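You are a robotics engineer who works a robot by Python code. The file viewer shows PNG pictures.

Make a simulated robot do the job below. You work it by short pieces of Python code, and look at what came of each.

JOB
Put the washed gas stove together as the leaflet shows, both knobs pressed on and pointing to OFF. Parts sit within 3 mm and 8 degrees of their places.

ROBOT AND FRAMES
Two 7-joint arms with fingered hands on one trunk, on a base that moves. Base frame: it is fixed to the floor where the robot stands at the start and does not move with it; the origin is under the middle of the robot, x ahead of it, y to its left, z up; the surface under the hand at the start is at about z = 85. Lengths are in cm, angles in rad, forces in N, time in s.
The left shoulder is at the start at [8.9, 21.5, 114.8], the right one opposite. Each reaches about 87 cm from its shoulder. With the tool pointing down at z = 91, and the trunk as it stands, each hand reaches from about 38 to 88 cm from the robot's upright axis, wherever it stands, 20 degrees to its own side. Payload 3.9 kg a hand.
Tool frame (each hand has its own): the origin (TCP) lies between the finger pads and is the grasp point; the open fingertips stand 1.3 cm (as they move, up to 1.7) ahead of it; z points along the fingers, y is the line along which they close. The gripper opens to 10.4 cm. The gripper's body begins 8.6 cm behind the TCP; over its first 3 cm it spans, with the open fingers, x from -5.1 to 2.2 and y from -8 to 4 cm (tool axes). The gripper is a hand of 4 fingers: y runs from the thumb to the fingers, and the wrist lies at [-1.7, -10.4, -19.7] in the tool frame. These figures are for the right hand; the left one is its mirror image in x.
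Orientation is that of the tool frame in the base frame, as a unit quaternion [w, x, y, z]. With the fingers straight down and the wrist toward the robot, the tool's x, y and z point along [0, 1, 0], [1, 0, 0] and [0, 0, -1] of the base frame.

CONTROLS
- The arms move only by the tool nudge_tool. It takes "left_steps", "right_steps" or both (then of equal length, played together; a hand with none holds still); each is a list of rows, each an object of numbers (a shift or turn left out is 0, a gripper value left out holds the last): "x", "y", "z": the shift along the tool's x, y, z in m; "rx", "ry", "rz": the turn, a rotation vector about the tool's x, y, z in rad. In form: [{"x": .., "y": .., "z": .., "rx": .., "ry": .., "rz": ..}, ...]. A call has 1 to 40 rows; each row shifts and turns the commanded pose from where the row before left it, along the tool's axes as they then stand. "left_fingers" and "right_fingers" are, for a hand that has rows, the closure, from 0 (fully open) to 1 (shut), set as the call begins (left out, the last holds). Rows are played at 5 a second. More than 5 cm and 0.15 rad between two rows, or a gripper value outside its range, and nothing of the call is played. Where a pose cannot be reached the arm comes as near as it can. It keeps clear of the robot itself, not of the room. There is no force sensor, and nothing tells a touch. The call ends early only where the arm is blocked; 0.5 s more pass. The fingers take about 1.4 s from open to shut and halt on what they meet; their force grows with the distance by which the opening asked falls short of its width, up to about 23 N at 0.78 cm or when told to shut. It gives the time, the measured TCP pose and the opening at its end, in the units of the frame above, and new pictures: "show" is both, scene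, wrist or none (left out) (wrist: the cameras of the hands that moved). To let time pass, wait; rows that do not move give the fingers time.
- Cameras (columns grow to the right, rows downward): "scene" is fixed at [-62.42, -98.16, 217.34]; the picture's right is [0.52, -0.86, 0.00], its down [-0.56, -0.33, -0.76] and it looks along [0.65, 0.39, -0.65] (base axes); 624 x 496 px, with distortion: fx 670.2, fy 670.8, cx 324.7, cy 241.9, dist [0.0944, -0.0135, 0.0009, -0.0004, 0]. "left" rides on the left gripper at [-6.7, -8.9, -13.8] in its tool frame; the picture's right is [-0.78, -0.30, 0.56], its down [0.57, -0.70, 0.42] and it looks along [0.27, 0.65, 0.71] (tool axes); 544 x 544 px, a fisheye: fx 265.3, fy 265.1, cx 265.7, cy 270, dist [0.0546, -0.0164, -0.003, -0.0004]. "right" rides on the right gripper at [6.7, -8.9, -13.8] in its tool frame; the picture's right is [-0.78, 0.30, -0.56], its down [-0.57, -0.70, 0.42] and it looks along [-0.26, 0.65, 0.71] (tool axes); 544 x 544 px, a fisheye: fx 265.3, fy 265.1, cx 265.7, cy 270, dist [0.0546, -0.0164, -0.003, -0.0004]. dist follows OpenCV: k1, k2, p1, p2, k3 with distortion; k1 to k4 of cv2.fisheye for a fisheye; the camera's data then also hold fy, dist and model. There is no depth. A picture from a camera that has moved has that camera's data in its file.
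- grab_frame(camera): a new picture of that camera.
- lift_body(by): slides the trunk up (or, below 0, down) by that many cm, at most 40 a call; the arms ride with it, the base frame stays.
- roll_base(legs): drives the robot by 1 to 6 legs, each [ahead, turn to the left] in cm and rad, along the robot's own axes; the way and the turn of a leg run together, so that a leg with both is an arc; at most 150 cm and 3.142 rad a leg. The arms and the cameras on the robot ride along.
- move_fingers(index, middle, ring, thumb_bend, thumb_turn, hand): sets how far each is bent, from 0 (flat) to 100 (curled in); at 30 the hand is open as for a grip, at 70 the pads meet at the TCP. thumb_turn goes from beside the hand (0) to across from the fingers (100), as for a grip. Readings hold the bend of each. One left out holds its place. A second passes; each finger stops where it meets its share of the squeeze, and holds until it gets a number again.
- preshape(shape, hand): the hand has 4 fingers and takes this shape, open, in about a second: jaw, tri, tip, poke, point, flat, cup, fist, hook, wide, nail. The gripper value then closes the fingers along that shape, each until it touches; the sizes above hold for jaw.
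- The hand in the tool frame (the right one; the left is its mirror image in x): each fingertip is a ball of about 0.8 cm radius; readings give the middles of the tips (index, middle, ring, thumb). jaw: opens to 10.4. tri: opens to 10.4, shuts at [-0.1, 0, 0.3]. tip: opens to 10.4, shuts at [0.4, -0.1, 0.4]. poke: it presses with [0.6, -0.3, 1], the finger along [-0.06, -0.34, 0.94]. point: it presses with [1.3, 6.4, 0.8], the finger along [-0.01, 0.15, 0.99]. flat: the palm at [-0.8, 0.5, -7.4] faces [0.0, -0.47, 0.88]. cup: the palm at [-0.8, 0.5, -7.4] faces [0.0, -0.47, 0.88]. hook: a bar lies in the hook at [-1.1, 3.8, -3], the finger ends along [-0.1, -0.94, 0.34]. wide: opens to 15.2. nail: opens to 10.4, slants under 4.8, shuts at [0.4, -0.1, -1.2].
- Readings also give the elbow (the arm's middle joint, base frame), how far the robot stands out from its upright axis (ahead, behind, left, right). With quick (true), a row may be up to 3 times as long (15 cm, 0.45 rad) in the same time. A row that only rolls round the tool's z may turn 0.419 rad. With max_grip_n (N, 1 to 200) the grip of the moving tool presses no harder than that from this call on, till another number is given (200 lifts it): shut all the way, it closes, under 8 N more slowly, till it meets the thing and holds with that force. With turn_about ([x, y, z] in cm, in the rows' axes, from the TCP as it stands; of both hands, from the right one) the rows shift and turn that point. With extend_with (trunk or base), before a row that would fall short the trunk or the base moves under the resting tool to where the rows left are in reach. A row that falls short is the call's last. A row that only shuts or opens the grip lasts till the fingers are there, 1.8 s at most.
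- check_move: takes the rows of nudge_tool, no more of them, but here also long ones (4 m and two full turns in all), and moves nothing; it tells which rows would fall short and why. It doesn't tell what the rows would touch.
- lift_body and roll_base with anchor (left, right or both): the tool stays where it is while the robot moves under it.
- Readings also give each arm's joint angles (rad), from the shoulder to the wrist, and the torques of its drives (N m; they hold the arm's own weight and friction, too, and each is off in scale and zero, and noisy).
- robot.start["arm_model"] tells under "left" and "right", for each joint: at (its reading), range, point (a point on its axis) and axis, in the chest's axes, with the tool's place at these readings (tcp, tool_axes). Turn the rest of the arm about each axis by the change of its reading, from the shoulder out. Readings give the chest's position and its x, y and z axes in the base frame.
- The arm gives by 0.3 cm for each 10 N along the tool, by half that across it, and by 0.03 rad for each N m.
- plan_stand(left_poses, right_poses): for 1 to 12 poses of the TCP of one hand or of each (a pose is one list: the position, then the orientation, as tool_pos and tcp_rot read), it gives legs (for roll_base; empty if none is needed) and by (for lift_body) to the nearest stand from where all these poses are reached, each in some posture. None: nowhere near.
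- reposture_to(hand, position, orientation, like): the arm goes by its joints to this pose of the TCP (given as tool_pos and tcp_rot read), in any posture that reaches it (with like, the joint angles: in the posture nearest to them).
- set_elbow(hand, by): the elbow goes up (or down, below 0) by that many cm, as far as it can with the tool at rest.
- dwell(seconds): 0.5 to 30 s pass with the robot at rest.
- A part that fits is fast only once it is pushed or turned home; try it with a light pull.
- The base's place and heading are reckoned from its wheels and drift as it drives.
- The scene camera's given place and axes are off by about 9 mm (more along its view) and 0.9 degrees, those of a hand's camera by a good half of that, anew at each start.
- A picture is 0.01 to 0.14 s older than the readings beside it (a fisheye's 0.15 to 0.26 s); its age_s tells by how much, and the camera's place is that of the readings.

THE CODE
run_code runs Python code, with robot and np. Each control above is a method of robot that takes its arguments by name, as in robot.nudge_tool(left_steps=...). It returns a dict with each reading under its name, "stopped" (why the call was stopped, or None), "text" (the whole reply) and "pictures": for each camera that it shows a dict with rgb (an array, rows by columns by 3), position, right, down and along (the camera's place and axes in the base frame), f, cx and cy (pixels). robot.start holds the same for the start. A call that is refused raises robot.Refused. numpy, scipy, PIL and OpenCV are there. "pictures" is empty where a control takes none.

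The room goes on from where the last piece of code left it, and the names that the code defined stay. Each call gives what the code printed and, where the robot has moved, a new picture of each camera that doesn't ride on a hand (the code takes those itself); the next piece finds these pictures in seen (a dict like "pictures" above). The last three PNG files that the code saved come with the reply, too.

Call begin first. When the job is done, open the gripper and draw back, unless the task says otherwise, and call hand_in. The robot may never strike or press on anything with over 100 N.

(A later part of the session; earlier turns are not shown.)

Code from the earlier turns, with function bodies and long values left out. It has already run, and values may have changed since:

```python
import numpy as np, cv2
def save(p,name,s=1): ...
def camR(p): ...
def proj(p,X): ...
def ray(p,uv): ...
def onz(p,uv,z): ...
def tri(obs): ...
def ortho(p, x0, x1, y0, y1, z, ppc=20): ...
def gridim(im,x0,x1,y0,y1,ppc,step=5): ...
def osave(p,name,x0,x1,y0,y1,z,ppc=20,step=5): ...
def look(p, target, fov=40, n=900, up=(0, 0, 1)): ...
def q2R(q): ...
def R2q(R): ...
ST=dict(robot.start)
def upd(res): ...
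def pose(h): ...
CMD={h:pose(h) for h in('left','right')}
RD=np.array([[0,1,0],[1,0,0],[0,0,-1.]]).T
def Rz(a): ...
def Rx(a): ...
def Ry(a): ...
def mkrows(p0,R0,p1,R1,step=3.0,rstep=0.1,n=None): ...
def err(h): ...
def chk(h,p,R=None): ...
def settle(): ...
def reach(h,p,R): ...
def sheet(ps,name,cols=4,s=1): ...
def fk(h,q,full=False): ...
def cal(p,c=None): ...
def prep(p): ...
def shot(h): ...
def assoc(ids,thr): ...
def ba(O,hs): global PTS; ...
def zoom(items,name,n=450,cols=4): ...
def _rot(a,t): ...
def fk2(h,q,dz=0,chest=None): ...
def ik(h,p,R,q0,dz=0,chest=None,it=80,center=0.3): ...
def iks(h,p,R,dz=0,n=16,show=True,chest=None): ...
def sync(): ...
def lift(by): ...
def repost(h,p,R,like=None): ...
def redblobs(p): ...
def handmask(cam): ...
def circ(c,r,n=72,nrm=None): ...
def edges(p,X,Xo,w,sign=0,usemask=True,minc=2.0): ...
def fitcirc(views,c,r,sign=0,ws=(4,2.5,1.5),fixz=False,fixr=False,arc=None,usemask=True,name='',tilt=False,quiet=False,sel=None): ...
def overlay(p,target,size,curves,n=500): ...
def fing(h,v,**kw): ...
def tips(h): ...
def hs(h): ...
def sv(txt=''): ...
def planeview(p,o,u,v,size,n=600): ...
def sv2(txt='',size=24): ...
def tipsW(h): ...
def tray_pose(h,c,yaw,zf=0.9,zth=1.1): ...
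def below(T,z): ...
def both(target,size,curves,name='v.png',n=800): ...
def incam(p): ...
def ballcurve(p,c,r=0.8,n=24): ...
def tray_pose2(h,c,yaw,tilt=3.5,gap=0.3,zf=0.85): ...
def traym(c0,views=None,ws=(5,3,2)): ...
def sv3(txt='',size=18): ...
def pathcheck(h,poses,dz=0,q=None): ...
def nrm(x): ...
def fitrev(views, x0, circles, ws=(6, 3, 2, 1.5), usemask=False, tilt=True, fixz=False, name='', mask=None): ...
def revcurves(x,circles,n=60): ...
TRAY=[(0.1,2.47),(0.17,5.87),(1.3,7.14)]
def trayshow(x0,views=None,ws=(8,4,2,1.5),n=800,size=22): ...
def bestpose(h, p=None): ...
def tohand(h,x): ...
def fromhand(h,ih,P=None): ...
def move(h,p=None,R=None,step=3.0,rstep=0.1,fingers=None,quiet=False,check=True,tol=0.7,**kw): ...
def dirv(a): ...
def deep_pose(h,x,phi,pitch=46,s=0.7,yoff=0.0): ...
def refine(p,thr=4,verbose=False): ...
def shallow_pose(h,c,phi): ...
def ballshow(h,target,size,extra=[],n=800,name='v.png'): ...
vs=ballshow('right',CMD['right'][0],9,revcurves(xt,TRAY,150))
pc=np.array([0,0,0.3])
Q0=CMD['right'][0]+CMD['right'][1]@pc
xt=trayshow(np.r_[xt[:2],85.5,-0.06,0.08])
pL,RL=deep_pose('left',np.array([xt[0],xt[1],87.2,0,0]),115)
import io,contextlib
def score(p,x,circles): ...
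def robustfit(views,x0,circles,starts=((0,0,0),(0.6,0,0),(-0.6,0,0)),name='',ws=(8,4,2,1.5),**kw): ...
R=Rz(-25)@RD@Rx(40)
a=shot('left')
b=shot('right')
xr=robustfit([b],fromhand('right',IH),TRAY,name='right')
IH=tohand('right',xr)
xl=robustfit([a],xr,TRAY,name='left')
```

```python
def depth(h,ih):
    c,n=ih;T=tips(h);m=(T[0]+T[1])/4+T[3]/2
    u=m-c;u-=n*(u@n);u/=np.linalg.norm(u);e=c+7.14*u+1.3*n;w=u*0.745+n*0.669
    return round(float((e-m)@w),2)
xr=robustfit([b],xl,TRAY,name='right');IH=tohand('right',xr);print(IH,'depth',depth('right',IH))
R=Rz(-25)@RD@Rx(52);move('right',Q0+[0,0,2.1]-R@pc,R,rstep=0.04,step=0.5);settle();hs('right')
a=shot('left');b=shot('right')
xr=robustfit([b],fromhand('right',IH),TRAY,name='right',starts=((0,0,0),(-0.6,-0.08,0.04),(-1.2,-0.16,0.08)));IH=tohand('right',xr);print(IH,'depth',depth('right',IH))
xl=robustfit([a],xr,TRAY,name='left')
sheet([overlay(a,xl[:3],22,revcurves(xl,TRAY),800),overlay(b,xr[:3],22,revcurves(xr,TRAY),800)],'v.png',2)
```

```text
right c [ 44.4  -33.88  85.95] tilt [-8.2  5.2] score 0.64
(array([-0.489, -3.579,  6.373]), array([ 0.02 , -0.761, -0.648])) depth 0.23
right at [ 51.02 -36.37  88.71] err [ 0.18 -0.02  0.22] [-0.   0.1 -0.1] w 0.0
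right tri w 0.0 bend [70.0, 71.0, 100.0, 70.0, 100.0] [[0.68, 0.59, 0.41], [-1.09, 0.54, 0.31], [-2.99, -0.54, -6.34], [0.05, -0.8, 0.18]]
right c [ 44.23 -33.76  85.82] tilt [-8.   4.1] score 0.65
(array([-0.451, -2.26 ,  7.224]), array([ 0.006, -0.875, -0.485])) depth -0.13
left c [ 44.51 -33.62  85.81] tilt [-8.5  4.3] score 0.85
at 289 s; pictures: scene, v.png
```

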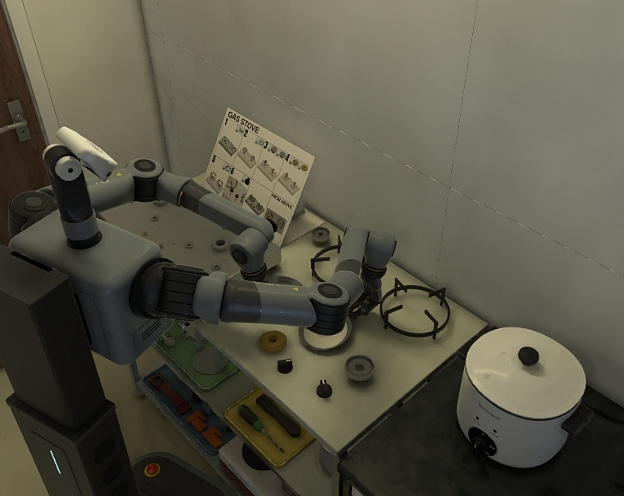

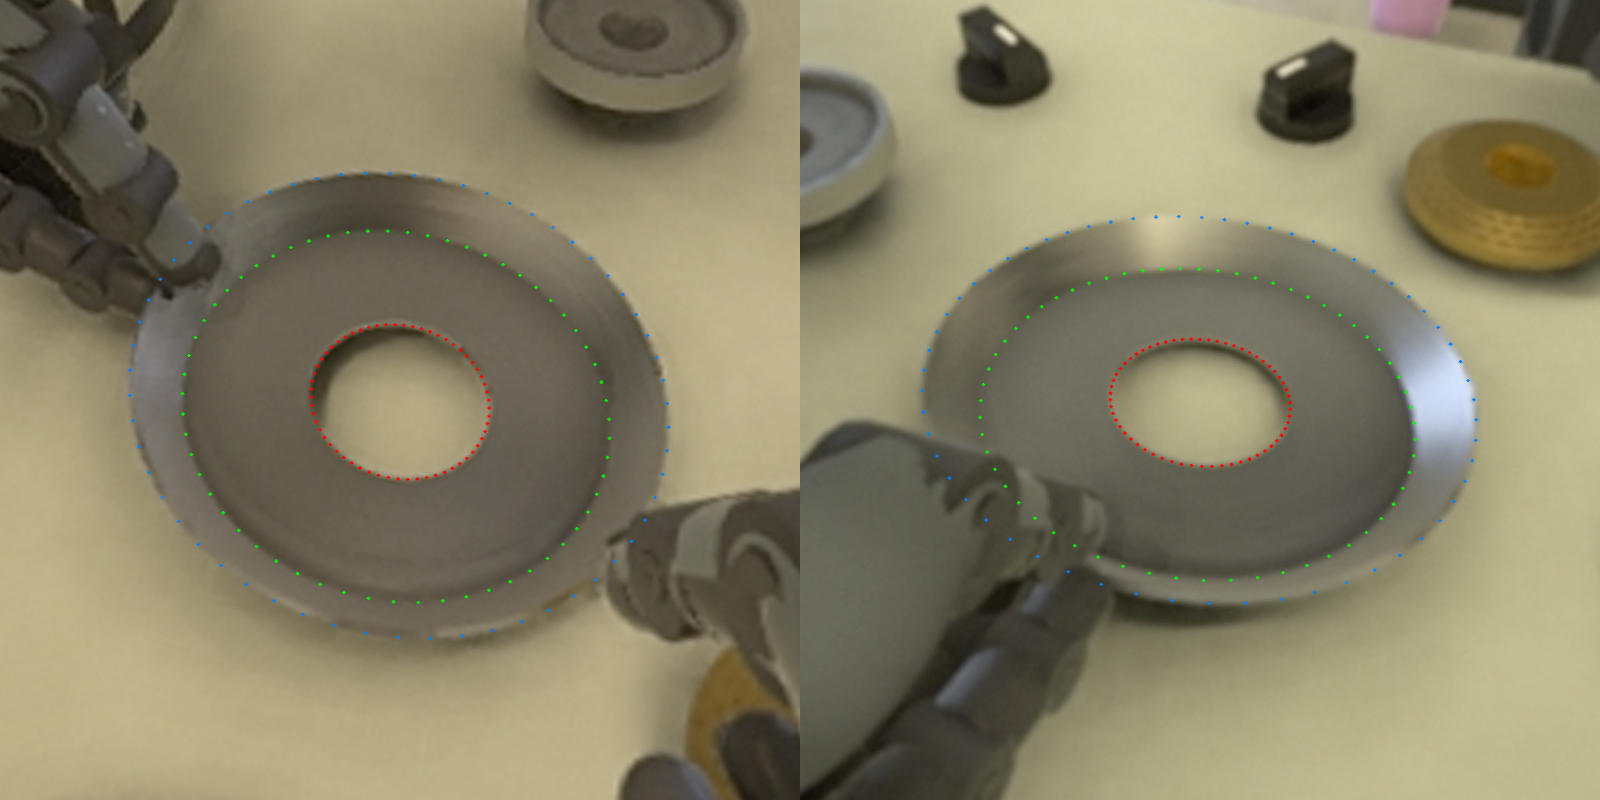

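```python
R=Rz(-25)@RD@Rx(28);move('right',Q0+[0,0,1.0]-R@pc,R,rstep=0.05,step=0.5)
fing('right',1,max_grip_n=200);settle();hs('right')
b=shot('right');xr=robustfit([b],np.r_[xr[:2],85.4,-0.07,0.04],TRAY,name='right');IH=tohand('right',xr);print(IH,'depth',depth('right',IH))
R=Rz(-25)@RD@Rx(44);move('right',Q0+[0,0,1.8]-R@pc,R,rstep=0.04,step=0.5);settle();hs('right')
a=shot('left');b=shot('right')
xr=robustfit([b],fromhand('right',IH),TRAY,name='right',starts=((0,0,0),(-0.6,-0.08,0.04),(-1.2,-0.16,0.08),(-1.8,-0.24,0.12)));IH=tohand('right',xr);print(IH,'depth',depth('right',IH))
xl=robustfit([a],xr,TRAY,name='left')
sheet([overlay(a,xl[:3],22,revcurves(xl,TRAY),800),overlay(b,xr[:3],22,revcurves(xr,TRAY),800)],'v.png',2)
```

```text
right at [ 50.88 -36.26  87.54] err [0.12 0.05 0.07] [ 0.1 -0.   0.3] w 0.0
right tri w 0.0 bend [69.0, 70.0, 100.0, 71.0, 100.0] [[0.69, 0.68, 0.5], [-1.07, 0.76, 0.38], [-2.99, -0.54, -6.34], [-0.07, -0.56, 0.21]]
right c [ 44.45 -33.64  85.24] tilt [-2.7  1.9] score 0.75
(array([-0.248, -4.992,  5.182]), array([ 0.01 , -0.519, -0.855])) depth 0.06
right at [ 50.96 -36.27  88.38] err [0.14 0.06 0.16] [-0.1 -0.   0.1] w 0.0
right tri w 0.0 bend [71.0, 72.0, 100.0, 75.0, 100.0] [[0.65, 0.3, 0.32], [-1.07, 0.27, 0.15], [-2.99, -0.54, -6.34], [-0.01, -0.06, -0.01]]
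right c [ 42.76 -33.21  84.96] tilt [0.6 0.5] score 0.76
(array([-0.574, -3.936,  8.34 ]), array([ 0.012, -0.69 , -0.724])) depth -2.35
left c [ 42.86 -32.99  84.95] tilt [0.5 1.1] score 0.82
at 294 s; pictures: scene, v.png
```

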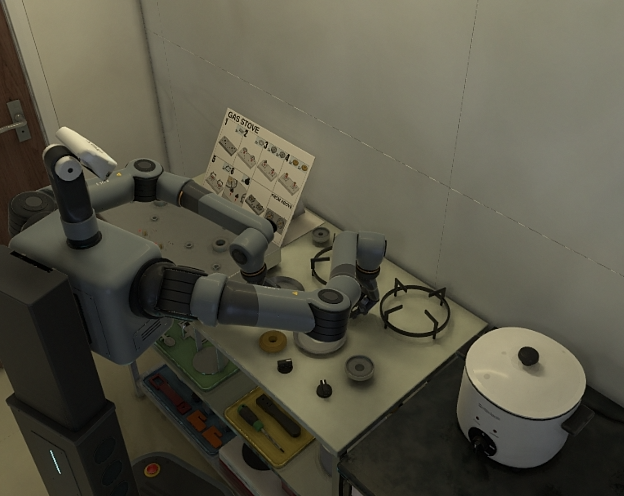

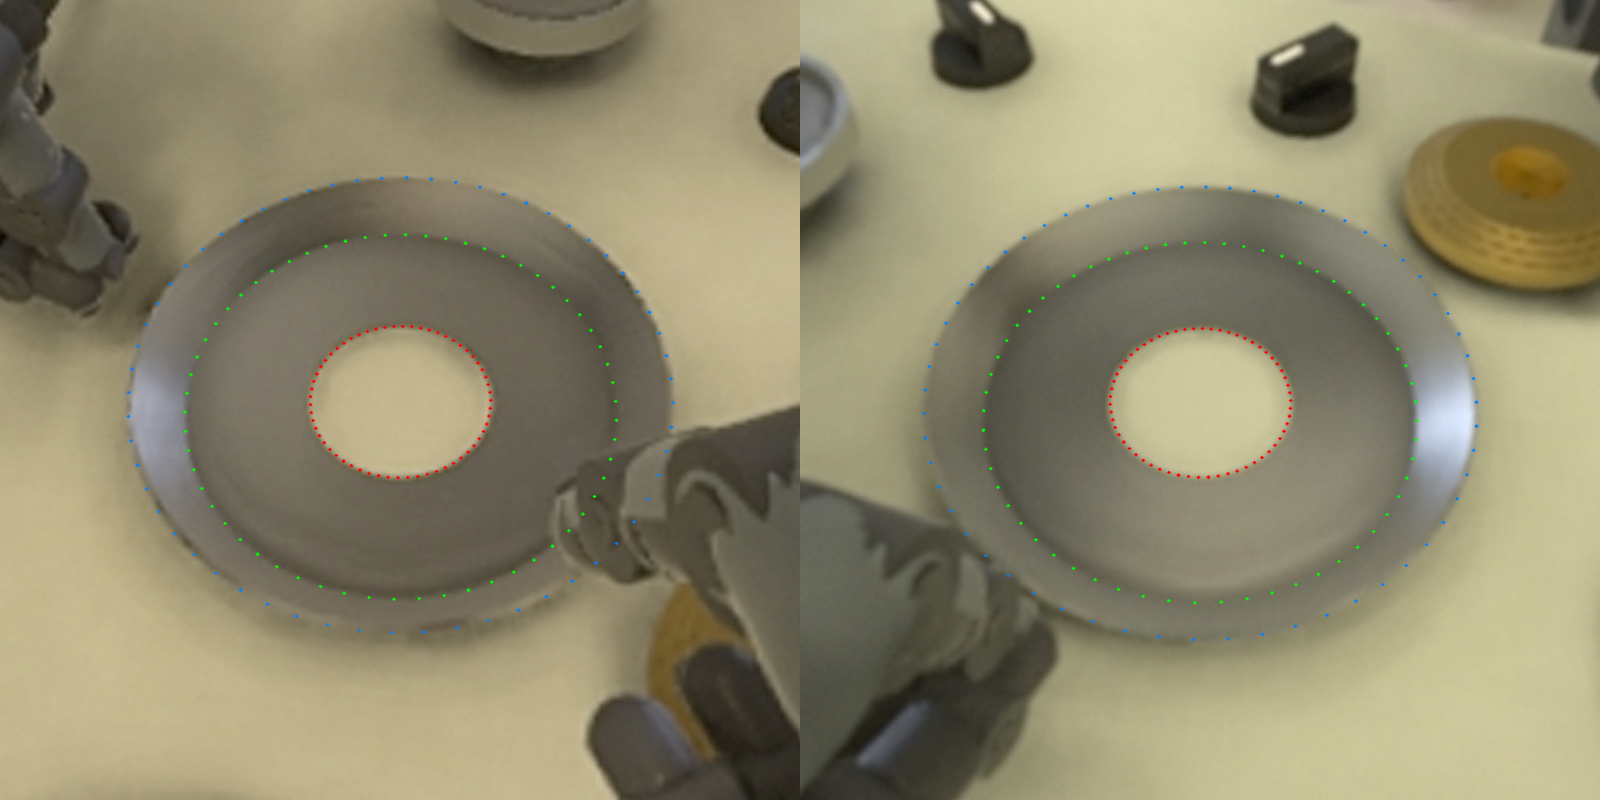

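```python
fing('right',0.8)
move('right',CMD['right'][0]+[0,0,4])
C=np.array([42.82,-33.08,84.97]);PHI=-65
Rr=Rz(PHI)@RD@Rx(25)
move('right',C+6.5*dirv(PHI)+[0,0,6],Rr)
upd(robot.move_fingers(index=92,middle=92,ring=95,thumb_bend=60,hand='right'));settle();settle();settle();hs('right');print(tipsW('right'),ST['right_joint angles'])
vs=ballshow('right',C+[0,0,3],26,revcurves(np.r_[C,0,0],TRAY))
```

```text
right at [ 50.7  -36.31  92.33] err [-0.12  0.02  0.11] [-0.2  0.   0.3] w 1.86
right at [ 45.52 -38.94  91.16] err [-0.05  0.03  0.19] [ 0.2 -0.  -0.1] w 1.86
right fingers w 1.78 bend [86.0, 91.0, 95.0, 45.0, 100.0] [[0.54, -1.6, -2.8], [-1.06, -1.34, -4.07], [-2.89, -1.36, -5.37], [0.03, -2.1, 0.27]]
[[ 45.936 -38.471  94.325]
 [ 44.818 -39.855  95.362]
 [ 43.389 -41.12   96.544]
 [ 44.728 -37.094  91.76 ]] [0.511, 1.712, -0.89, 2.155, 1.272, -1.203, 1.864]
at 302 s; pictures: scene, v.png
```

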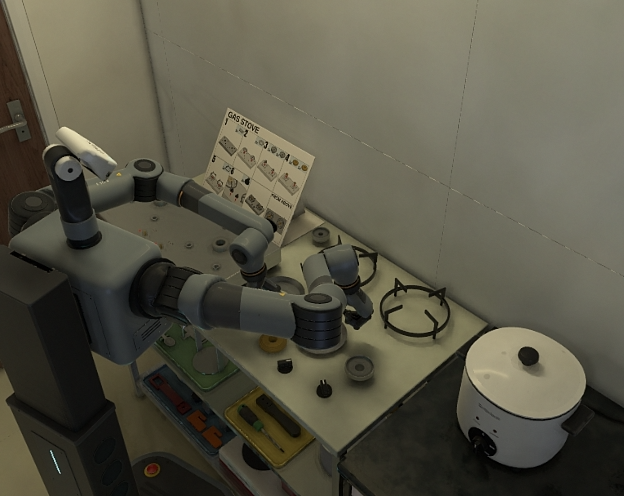

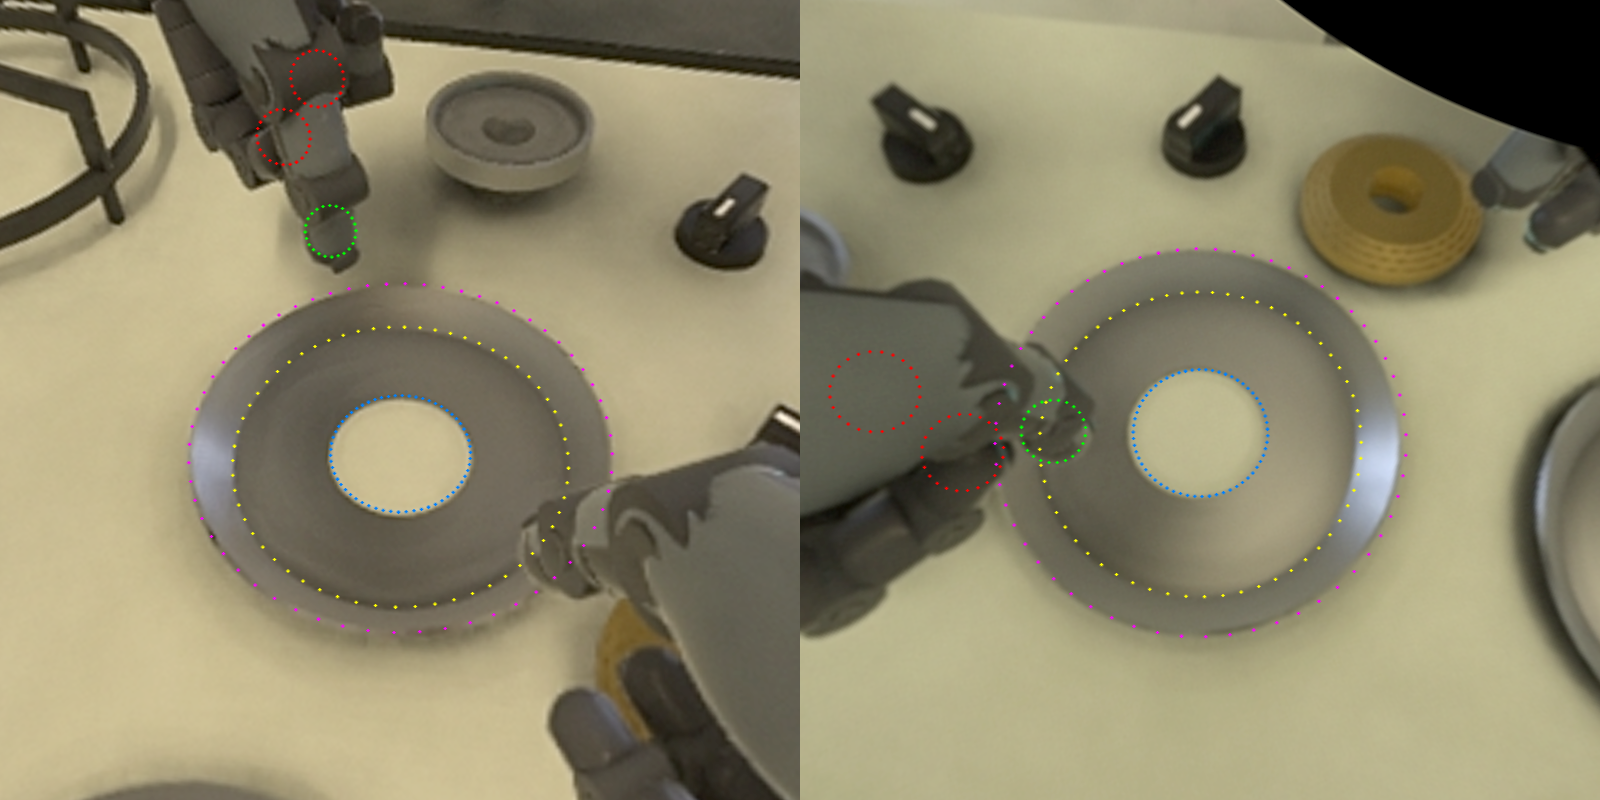

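```python
th=tips('right')[3]
def thumb_to(z): move('right',C*[1,1,0]+6.75*dirv(PHI)+[0,0,z]-Rr@th,Rr,step=0.5,quiet=True)
thumb_to(88.5);thumb_to(87.3);xl=np.r_[C,0,0]
u=dirv(PHI)
for z in np.arange(87.1,86.0,-0.15):
    thumb_to(z);settle();a=shot('left')
    xl=robustfit([a],xl,TRAY,name='z %.2f'%z,starts=((0,0,0),(0.5,0.085*u[0],0.085*u[1]),(1.0,0.17*u[0],0.17*u[1])));print('    ',tipsW('right')[3],err('right')[0])
    if np.degrees(np.arctan(np.hypot(*xl[3:])))>8: break
b=shot('right')
sheet([overlay(p,xl[:3],22,revcurves(xl,TRAY),800) for p in(a,b)],'v.png',2)
```

```text
z 87.10 c [ 42.82 -32.99  84.89] tilt [ 0.1 -0. ] score 0.82
     [ 45.798 -39.294  87.26 ] [ 0.132 -0.091  0.153]
z 86.95 c [ 42.82 -33.    84.88] tilt [0.1 0. ] score 0.84
     [ 45.784 -39.122  87.251] [0.132 0.029 0.103]
z 86.80 c [ 42.82 -32.98  84.91] tilt [-0.  -0.1] score 0.83
     [ 45.636 -39.191  87.102] [ 0.062 -0.051  0.173]
z 86.65 c [ 42.82 -32.98  84.91] tilt [-0.1 -0. ] score 0.82
     [ 45.636 -39.221  87.082] [ 0.062 -0.081  0.303]
z 86.50 c [ 42.83 -33.03  85.01] tilt [ 0.6 -1. ] score 0.85
     [ 45.596 -39.209  87.061] [ 0.102 -0.121  0.273]
z 86.35 c [ 43.05 -33.49  84.86] tilt [0.1 0. ] score 0.85
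     [ 45.614 -39.021  86.8  ] [0.122 0.109 0.223]
z 86.20 c [ 43.06 -33.52  84.86] tilt [0.1 0.1] score 0.87
     [ 45.533 -39.121  86.751] [ 0.142 -0.041  0.183]
z 86.05 c [ 43.06 -33.51  84.89] tilt [ 0.1 -0. ] score 0.85
     [ 45.792 -39.108  86.594] [ 0.222 -0.071  0.193]
at 314 s; pictures: scene, v.png
```

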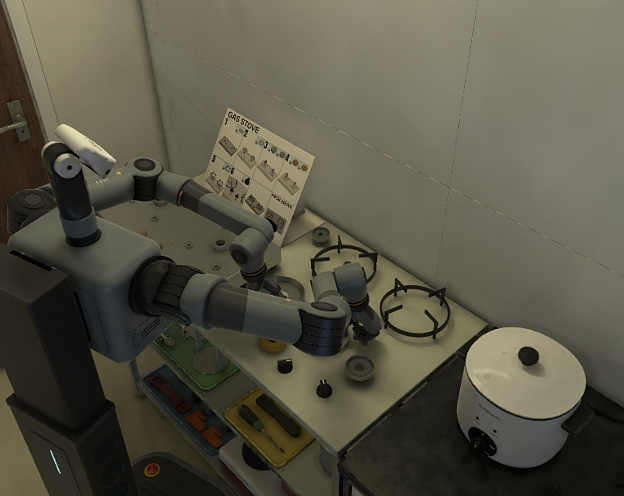

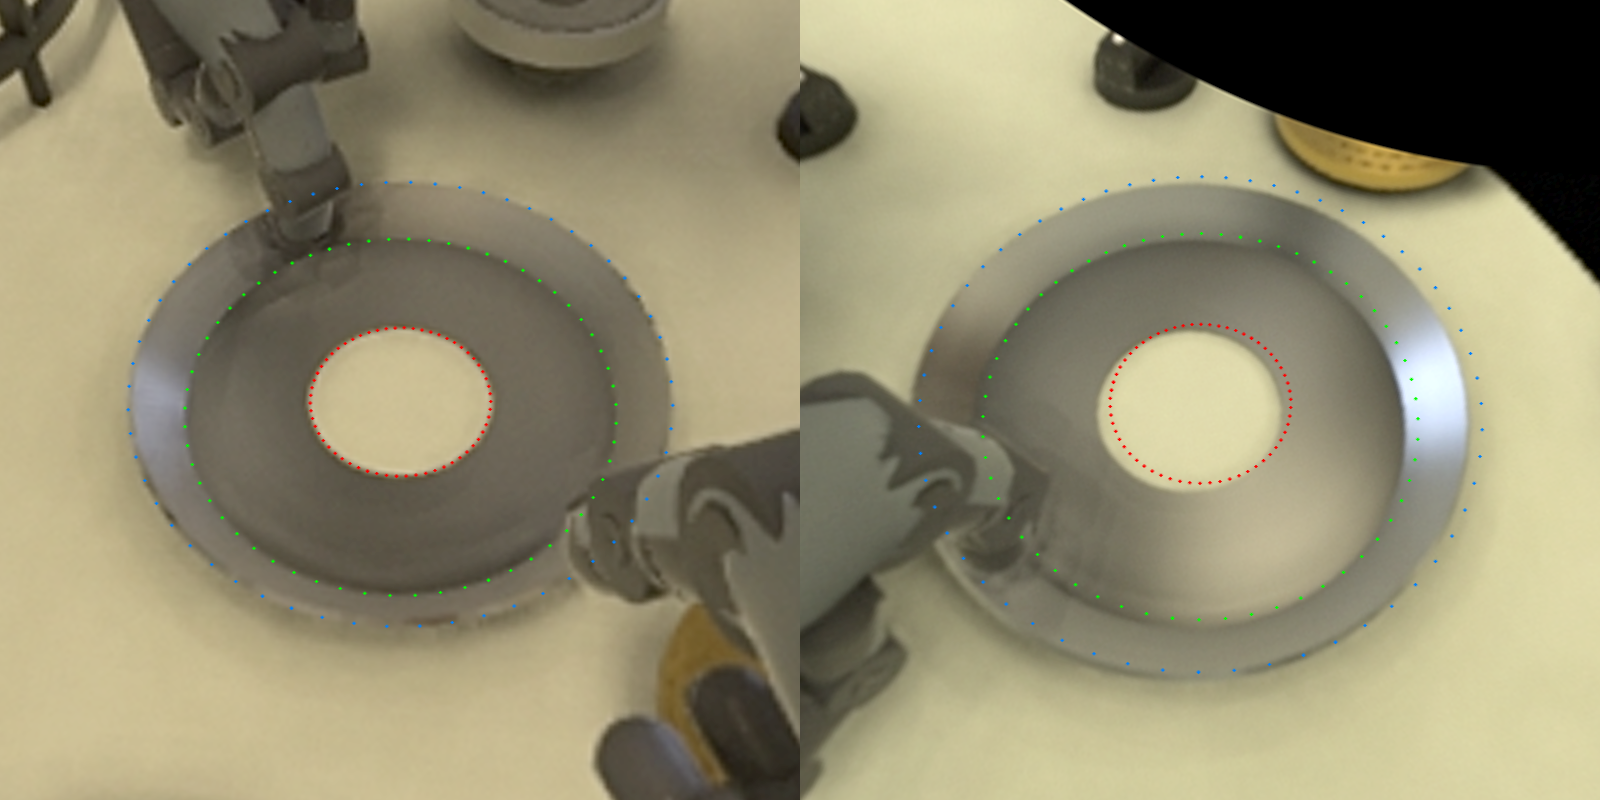

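```python
move('right',CMD['right'][0]+[0,0,5])
upd(robot.move_fingers(thumb_bend=25,hand='right'))
upd(robot.preshape(shape='tri',hand='right'));fing('right',0.78);fing('left',0.78);hs('right');hs('left')
def move2(pl,Rl,pr,Rr_,step=2.0,rstep=0.08,quiet=False,check=True,**kw):
    (p0,R0),(p1,R1)=CMD['left'],CMD['right']
    pl=p0 if pl is None else np.array(pl,float);pr=p1 if pr is None else np.array(pr,float);Rl=R0 if Rl is None else Rl;Rr_=R1 if Rr_ is None else Rr_
    n=max(len(mkrows(p0,R0,pl,Rl,step,rstep)),len(mkrows(p1,R1,pr,Rr_,step,rstep)))
    A=mkrows(p0,R0,pl,Rl,n=n);B=mkrows(p1,R1,pr,Rr_,n=n);assert n<=40
    if check:
        t=robot.check_move(left_steps=A,right_steps=B)['text']
        if not t.startswith('every row is in reach'): raise RuntimeError(t)
    res=upd(robot.nudge_tool(left_steps=A,right_steps=B,**kw))
    CMD['left']=(pl,Rl);CMD['right']=(pr,Rr_)
    if res['stopped'] or 'short' in res['text']:
        print(res['text']);sync();raise RuntimeError('short')
    if not quiet: print('err L',err('left')[0].round(2),'R',err('right')[0].round(2),'w',ST['left_gripper_width'],ST['right_gripper_width'])
PH={'left':100,'right':-80}
def cradle_pose(h,c,r,z,pitch,phi=None):
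    phi=PH[h] if phi is None else phi
    R=Rz(phi)@RD@Rx(pitch);f=FT[h]
    return np.array(c[:3])+r*dirv(phi)+[0,0,z]-R@f,R
FT={h:tips(h)[:2].mean(0) for h in('left','right')};print(FT)
C=np.array([43.06,-33.6,84.9])
move('left',*cradle_pose('left',C,10,5,35));move('right',*cradle_pose('right',C,10,5,35));settle()
a=shot('left');b=shot('right')
XC={'left':robustfit([a],np.r_[C,0,0],TRAY,name='left',tilt=False),'right':robustfit([b],np.r_[C,0,0],TRAY,name='right',tilt=False)}
print(err('left'),err('right'),ST['left_joint angles'],ST['right_joint angles'])
save(a,'l.png',1.6);save(b,'r.png',1.6)
```

```text
right at [ 46.72 -40.94  90.79] err [0.22 0.1  0.38] [-0.1  0.3  0. ] w 2.79
right tri w 2.22 bend [61.0, 61.0, 95.0, 61.0, 100.0] [[0.86, 1.86, 0.35], [-1.08, 1.99, 0.41], [-3.0, -0.69, -5.38], [0.0, -2.04, 0.32]]
left tri w 2.39 bend [62.0, 61.0, 95.0, 61.0, 100.0] [[-0.74, 1.91, 0.42], [1.19, 1.86, 0.37], [3.02, -0.64, -5.37], [0.02, -1.98, 0.31]]
{'left': array([0.225, 1.885, 0.395]), 'right': array([-0.11 ,  1.925,  0.38 ])}
left at [ 41.75 -24.9   91.3 ] err [-0.02  0.11 -0.  ] [0.1 0.3 0. ] w 2.37
right at [ 44.83 -42.01  91.5 ] err [0.16 0.08 0.18] [ 0.1 -0.1 -0.2] w 2.22
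left c [ 43.26 -33.58  85.02] tilt [0. 0.] score 0.87
right c [ 42.97 -33.82  84.82] tilt [0. 0.] score 0.67
(array([-0.024,  0.09 , -0.015]), array([0.143, 0.285, 0.025])) (array([0.141, 0.101, 0.185]), array([-0.175,  0.076,  0.019])) [1.524, -0.016, -1.442, 1.049, -1.618, 1.417, -0.038] [0.482, 1.785, -0.86, 2.044, 1.566, -1.136, 1.874]
at 323 s; pictures: scene, l.png, r.png
```

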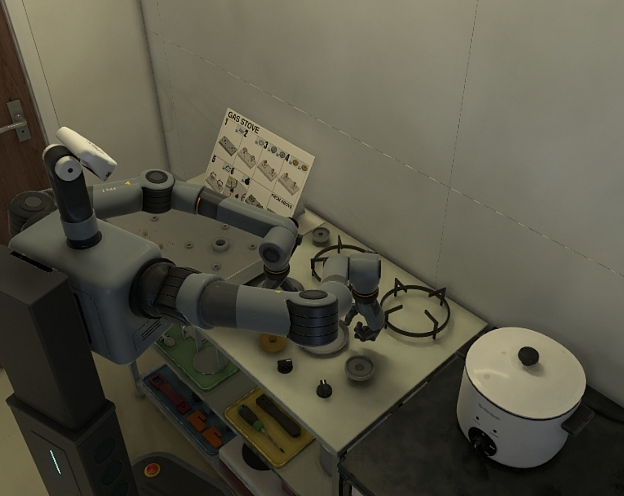

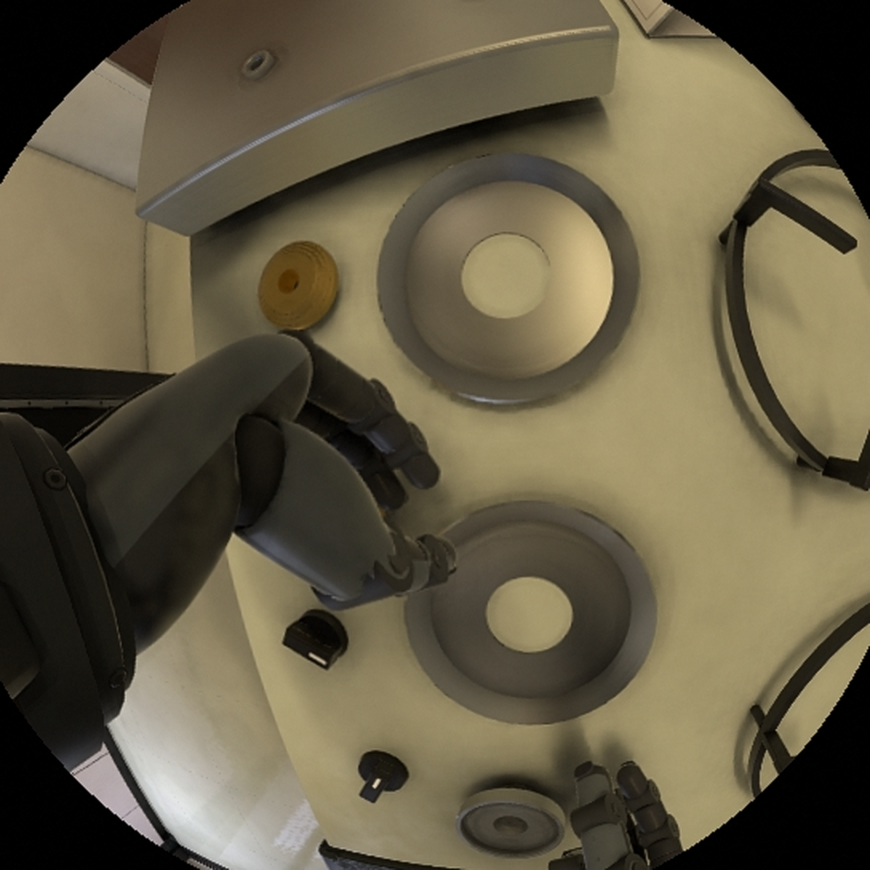

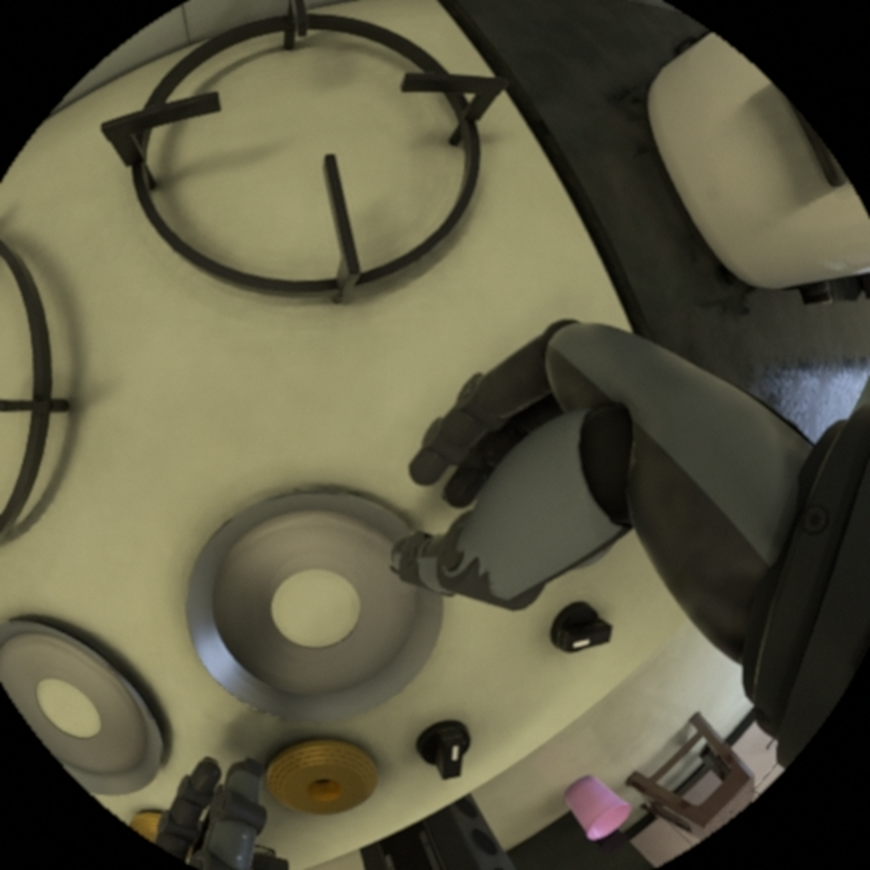

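```python
CMD['right']=(CMD['right'][0]+[0.14,0.08,0.17],CMD['right'][1])
ZTH={'left':84.98,'right':84.88}
def cradle(r,z,pitch,step=0.4,**kw):
    P={h:cradle_pose(h,[XC[h][0],XC[h][1],ZTH[h]],r,z,pitch) for h in('left','right')}
    move2(*P['left'],*P['right'],step=step,rstep=0.04,**kw)
def status(x0,n=800):
    settle();a=shot('left');b=shot('right')
    xl=robustfit([a],x0,TRAY,name='left');xr=robustfit([b],xl,TRAY,name='right')
    for h,x in(('left',xl),('right',xr)):
        T=tipsW(h)[[0,1,3]]-x[:3];n_=nrm(x);z=T@n_;r=np.linalg.norm(T-z[:,None]*n_,axis=1)
        print(h,'r',r.round(2),'z',z.round(2),'err',err(h)[0].round(2),'bend',ST[h+'_bend'])
    sheet([overlay(a,xl[:3],24,revcurves(xl,TRAY),n),overlay(b,xr[:3],24,revcurves(xr,TRAY),n)],'v.png',2)
    return xl,xr
cradle(8.8,2.5,35,step=1);cradle(8.6,1.15,35);xl,xr=status(XC['left'])
```

```text
err L [ 0.02 -0.05  0.14] R [-0.03 -0.12 -0.08] w 2.37 2.22
err L [ 0.06  0.05 -0.03] R [-0.05 -0.21 -0.06] w 2.37 2.22
left c [ 43.17 -33.55  84.91] tilt [0.1 0.1] score 0.82
right c [ 42.93 -33.75  84.8 ] tilt [ 0.4 -0.1] score 0.69
left r [8.67 8.63 5.48] z [1.18 1.25 3.49] err [ 0.05  0.05 -0.02] bend [62.0, 61.0, 95.0, 61.0, 100.0]
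right r [8.9  8.98 5.69] z [1.29 1.16 3.48] err [-0.04 -0.23 -0.04] bend [61.0, 61.0, 95.0, 61.0, 100.0]
at 326 s; pictures: scene, v.png
```

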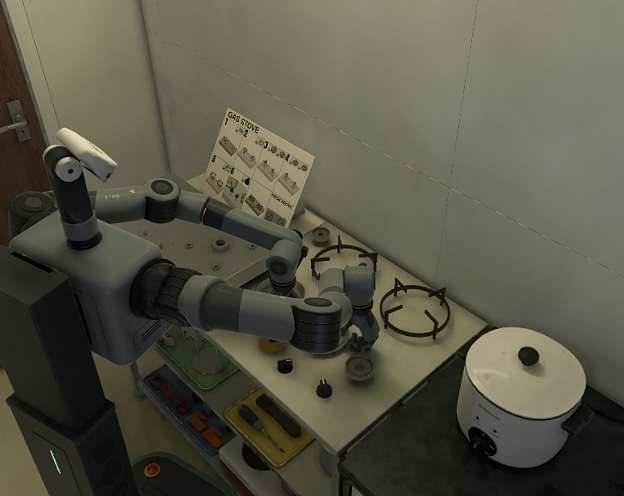

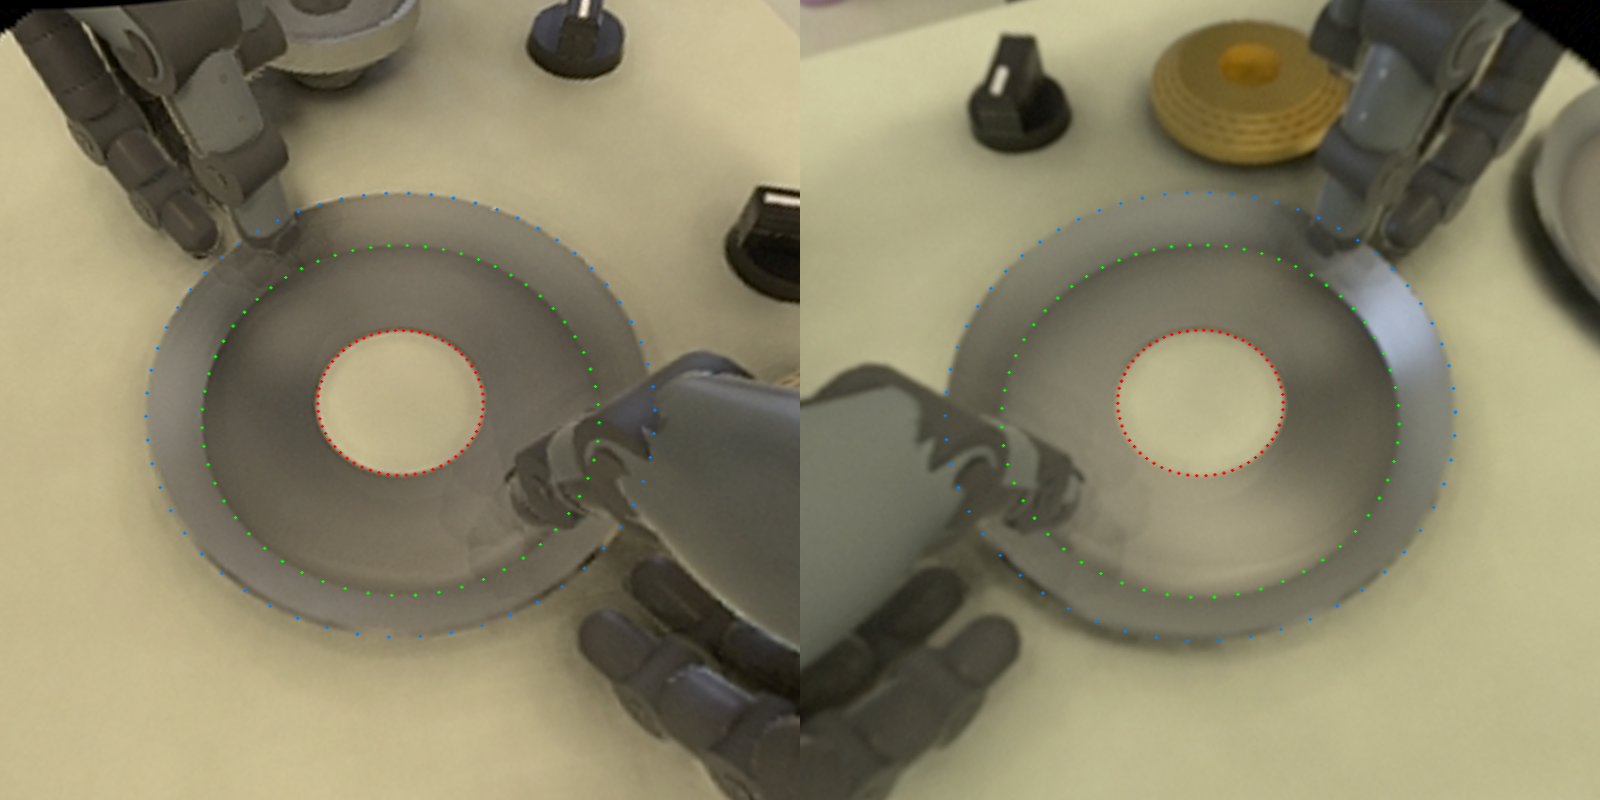

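```python
XC={'left':xl.copy(),'right':xr+[0,0.15,0,0,0]};ZTH={'left':84.93,'right':84.85}
cradle(8.3,0.88,35,step=0.2);xl,xr=status(xl)
cradle(7.6,0.88,35,step=0.2);xl,xr=status(xl)
```

```text
err L [0.24 0.03 0.09] R [-0.09 -0.2   0.12] w 2.38 2.22
left c [ 43.08 -33.63  85.02] tilt [-0.   0.2] score 0.80
right c [ 43.04 -33.7   84.88] tilt [ 0.5 -0.1] score 0.69
left r [8.46 8.37 5.25] z [0.85 0.93 3.16] err [0.24 0.03 0.08] bend [62.0, 61.0, 95.0, 61.0, 100.0]
right r [8.4  8.46 5.24] z [1.08 1.04 3.32] err [-0.08 -0.22  0.12] bend [61.0, 62.0, 95.0, 61.0, 100.0]
err L [0.19 0.02 0.17] R [ 0.01 -0.14  0.1 ] w 2.48 2.2
left c [ 42.95 -33.43  84.95] tilt [0.1 0. ] score 0.78
right c [ 43.   -33.67  84.81] tilt [ 0.7 -0.1] score 0.69
left r [7.56 7.55 4.34] z [1.02 1.05 3.33] err [0.18 0.01 0.19] bend [61.0, 61.0, 95.0, 61.0, 100.0]
right r [7.68 7.71 4.5 ] z [1.14 1.1  3.38] err [ 0.   -0.14  0.11] bend [61.0, 61.0, 95.0, 61.0, 100.0]
at 329 s; pictures: scene, v.png
```

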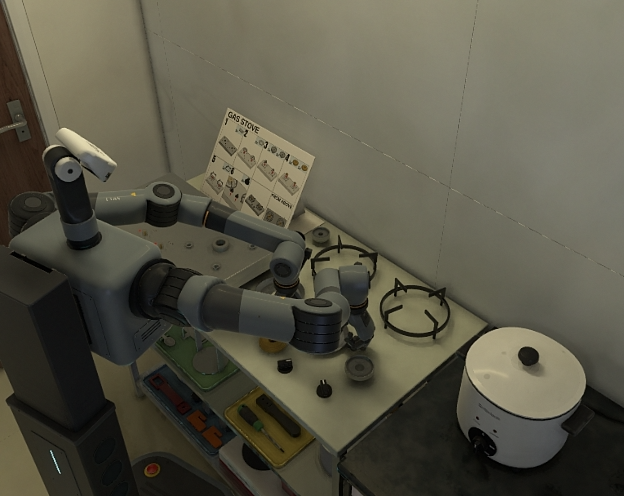

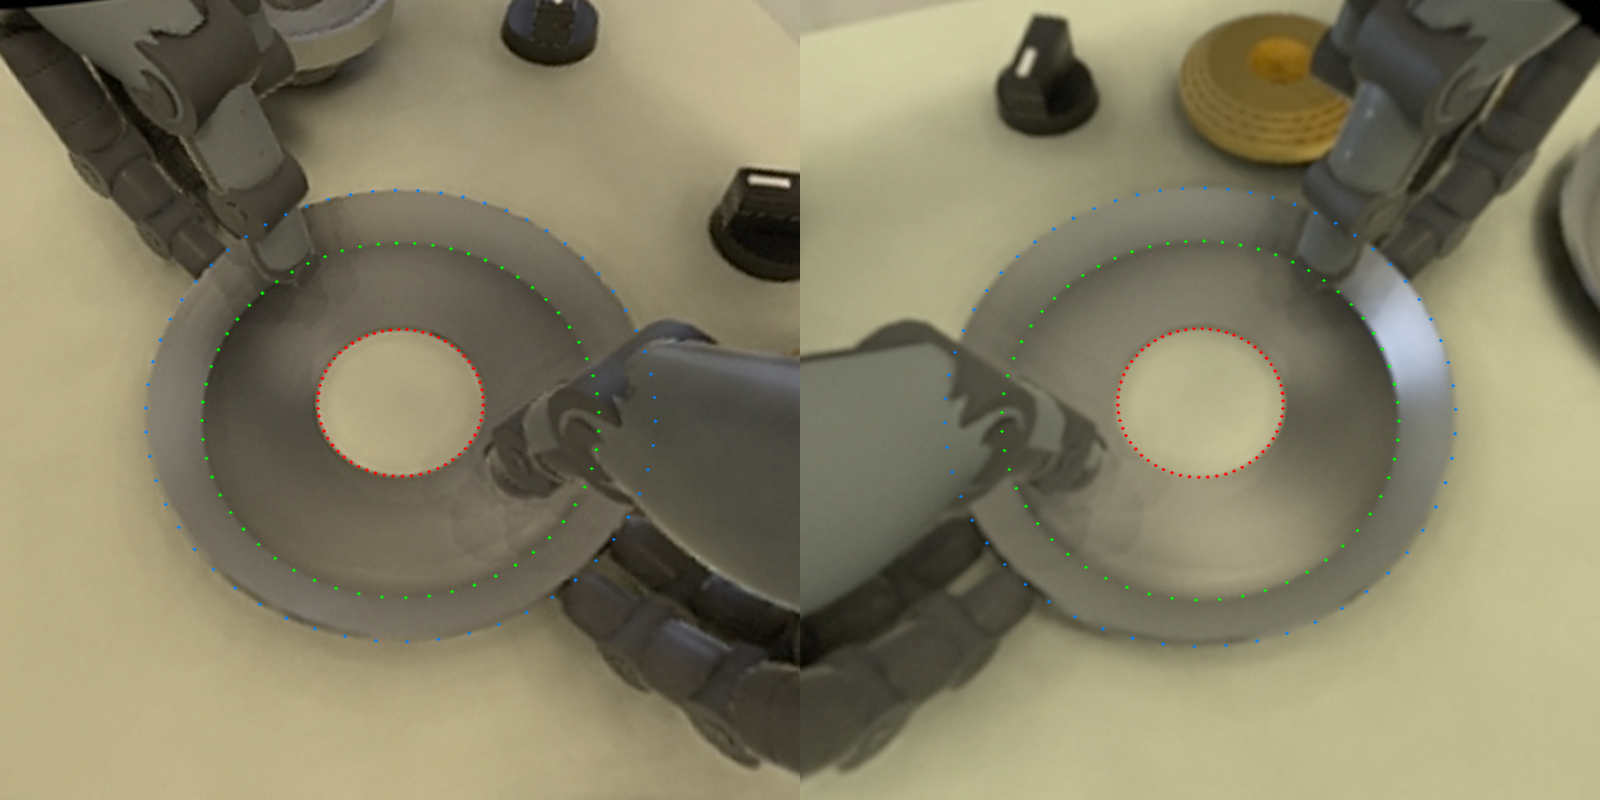

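```python
cradle(7.3,0.95,35,step=0.15);xl,xr=status(xl)
cradle(7.25,2.4,38,step=0.25);xl,xr=status(xl+[0,0,1.3,0,0])
```

```text
err L [ 0.12 -0.08  0.05] R [-0.17 -0.19  0.04] w 2.44 2.33
left c [ 43.12 -33.6   85.01] tilt [ 0.6 -0.1] score 0.73
right c [ 43.06 -33.75  85.1 ] tilt [ 1.3 -0.1] score 0.55
left r [7.45 7.28 4.14] z [0.86 0.87 3.17] err [ 0.11 -0.09  0.04] bend [61.0, 61.0, 95.0, 60.0, 100.0]
right r [7.43 7.43 4.11] z [0.8  0.78 3.1 ] err [-0.17 -0.18  0.04] bend [61.0, 61.0, 95.0, 61.0, 100.0]
err L [-0.   -0.01 -0.02] R [-0.03 -0.12  0.02] w 2.36 2.32
left c [ 43.09 -33.55  86.58] tilt [0.2 0.1] score 0.73
right c [ 43.14 -33.61  86.55] tilt [ 0.  -0.4] score 0.59
left r [7.38 7.28 4.25] z [0.74 0.72 3.17] err [ 0.01  0.   -0.03] bend [61.0, 61.0, 95.0, 60.0, 100.0]
right r [7.29 7.42 4.26] z [0.73 0.76 3.26] err [-0.03 -0.11  0.02] bend [62.0, 61.0, 95.0, 61.0, 100.0]
at 334 s; pictures: scene, v.png
```

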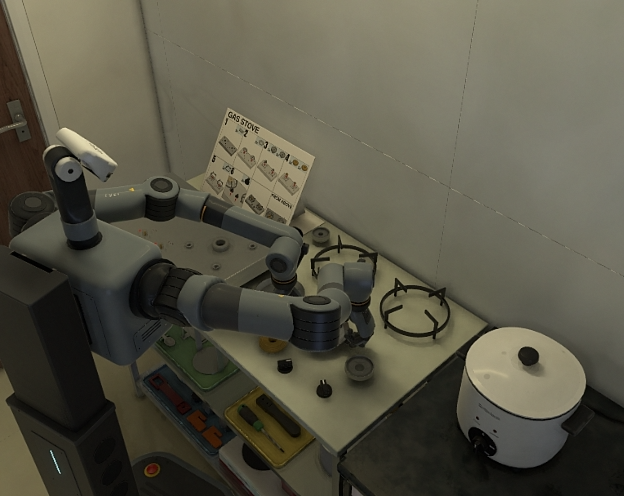

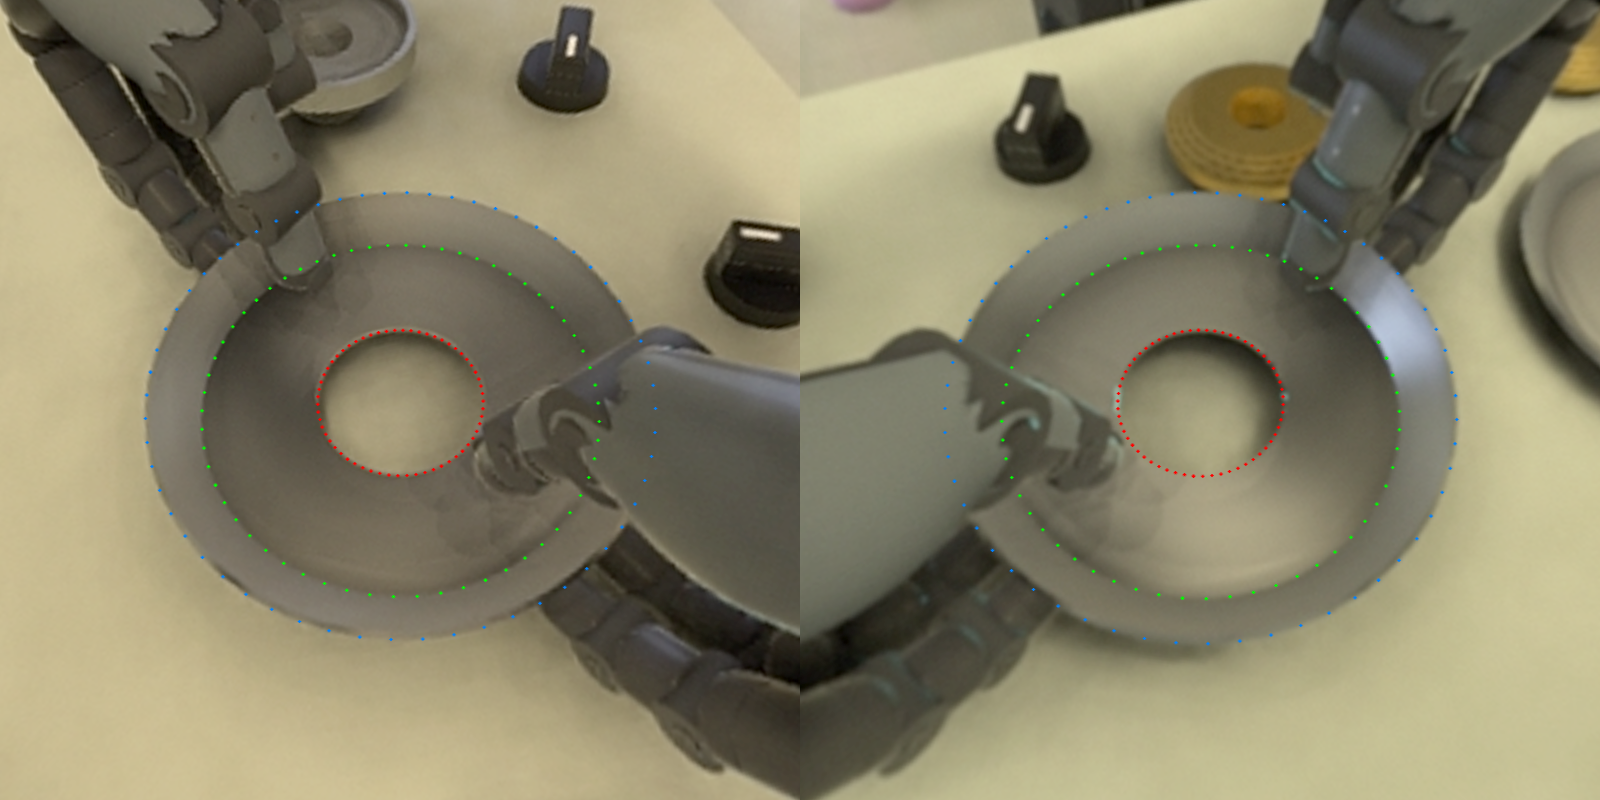

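```python
cradle(7.0,2.4,42,step=0.1);xl,xr=status(xl+[0,0,0.25,0,0])
cradle(6.75,2.4,46,step=0.1);xl,xr=status(xl+[0,0,0.25,0,0])
```

```text
err L [-0.07  0.    0.08] R [ 0.17 -0.16 -0.01] w 2.4 2.3
left c [ 43.1  -33.48  86.97] tilt [2.3 0.2] score 0.65
right c [ 43.08 -33.69  86.82] tilt [ 2.8 -0.3] score 0.60
left r [7.06 6.98 4.1 ] z [0.43 0.25 3.08] err [-0.07 -0.03  0.09] bend [61.0, 60.0, 95.0, 60.0, 100.0]
right r [6.84 6.89 3.88] z [0.41 0.45 3.19] err [-0.1   0.1  -0.01] bend [60.0, 61.0, 95.0, 61.0, 100.0]
err L [ 0.   -0.07  0.08] R [-0.04 -0.07  0.06] w 2.35 2.31
left c [ 43.17 -33.44  87.22] tilt [1.2 0.1] score 0.65
right c [ 43.11 -33.69  87.3 ] tilt [ 1.6 -0.8] score 0.59
left r [6.73 6.77 4.04] z [0.24 0.28 3.06] err [0.1  0.02 0.11] bend [61.0, 62.0, 95.0, 60.0, 100.0]
right r [6.65 6.72 3.95] z [0.09 0.08 2.94] err [-0.07 -0.03  0.  ] bend [61.0, 61.0, 95.0, 61.0, 100.0]
at 337 s; pictures: scene, v.png
```

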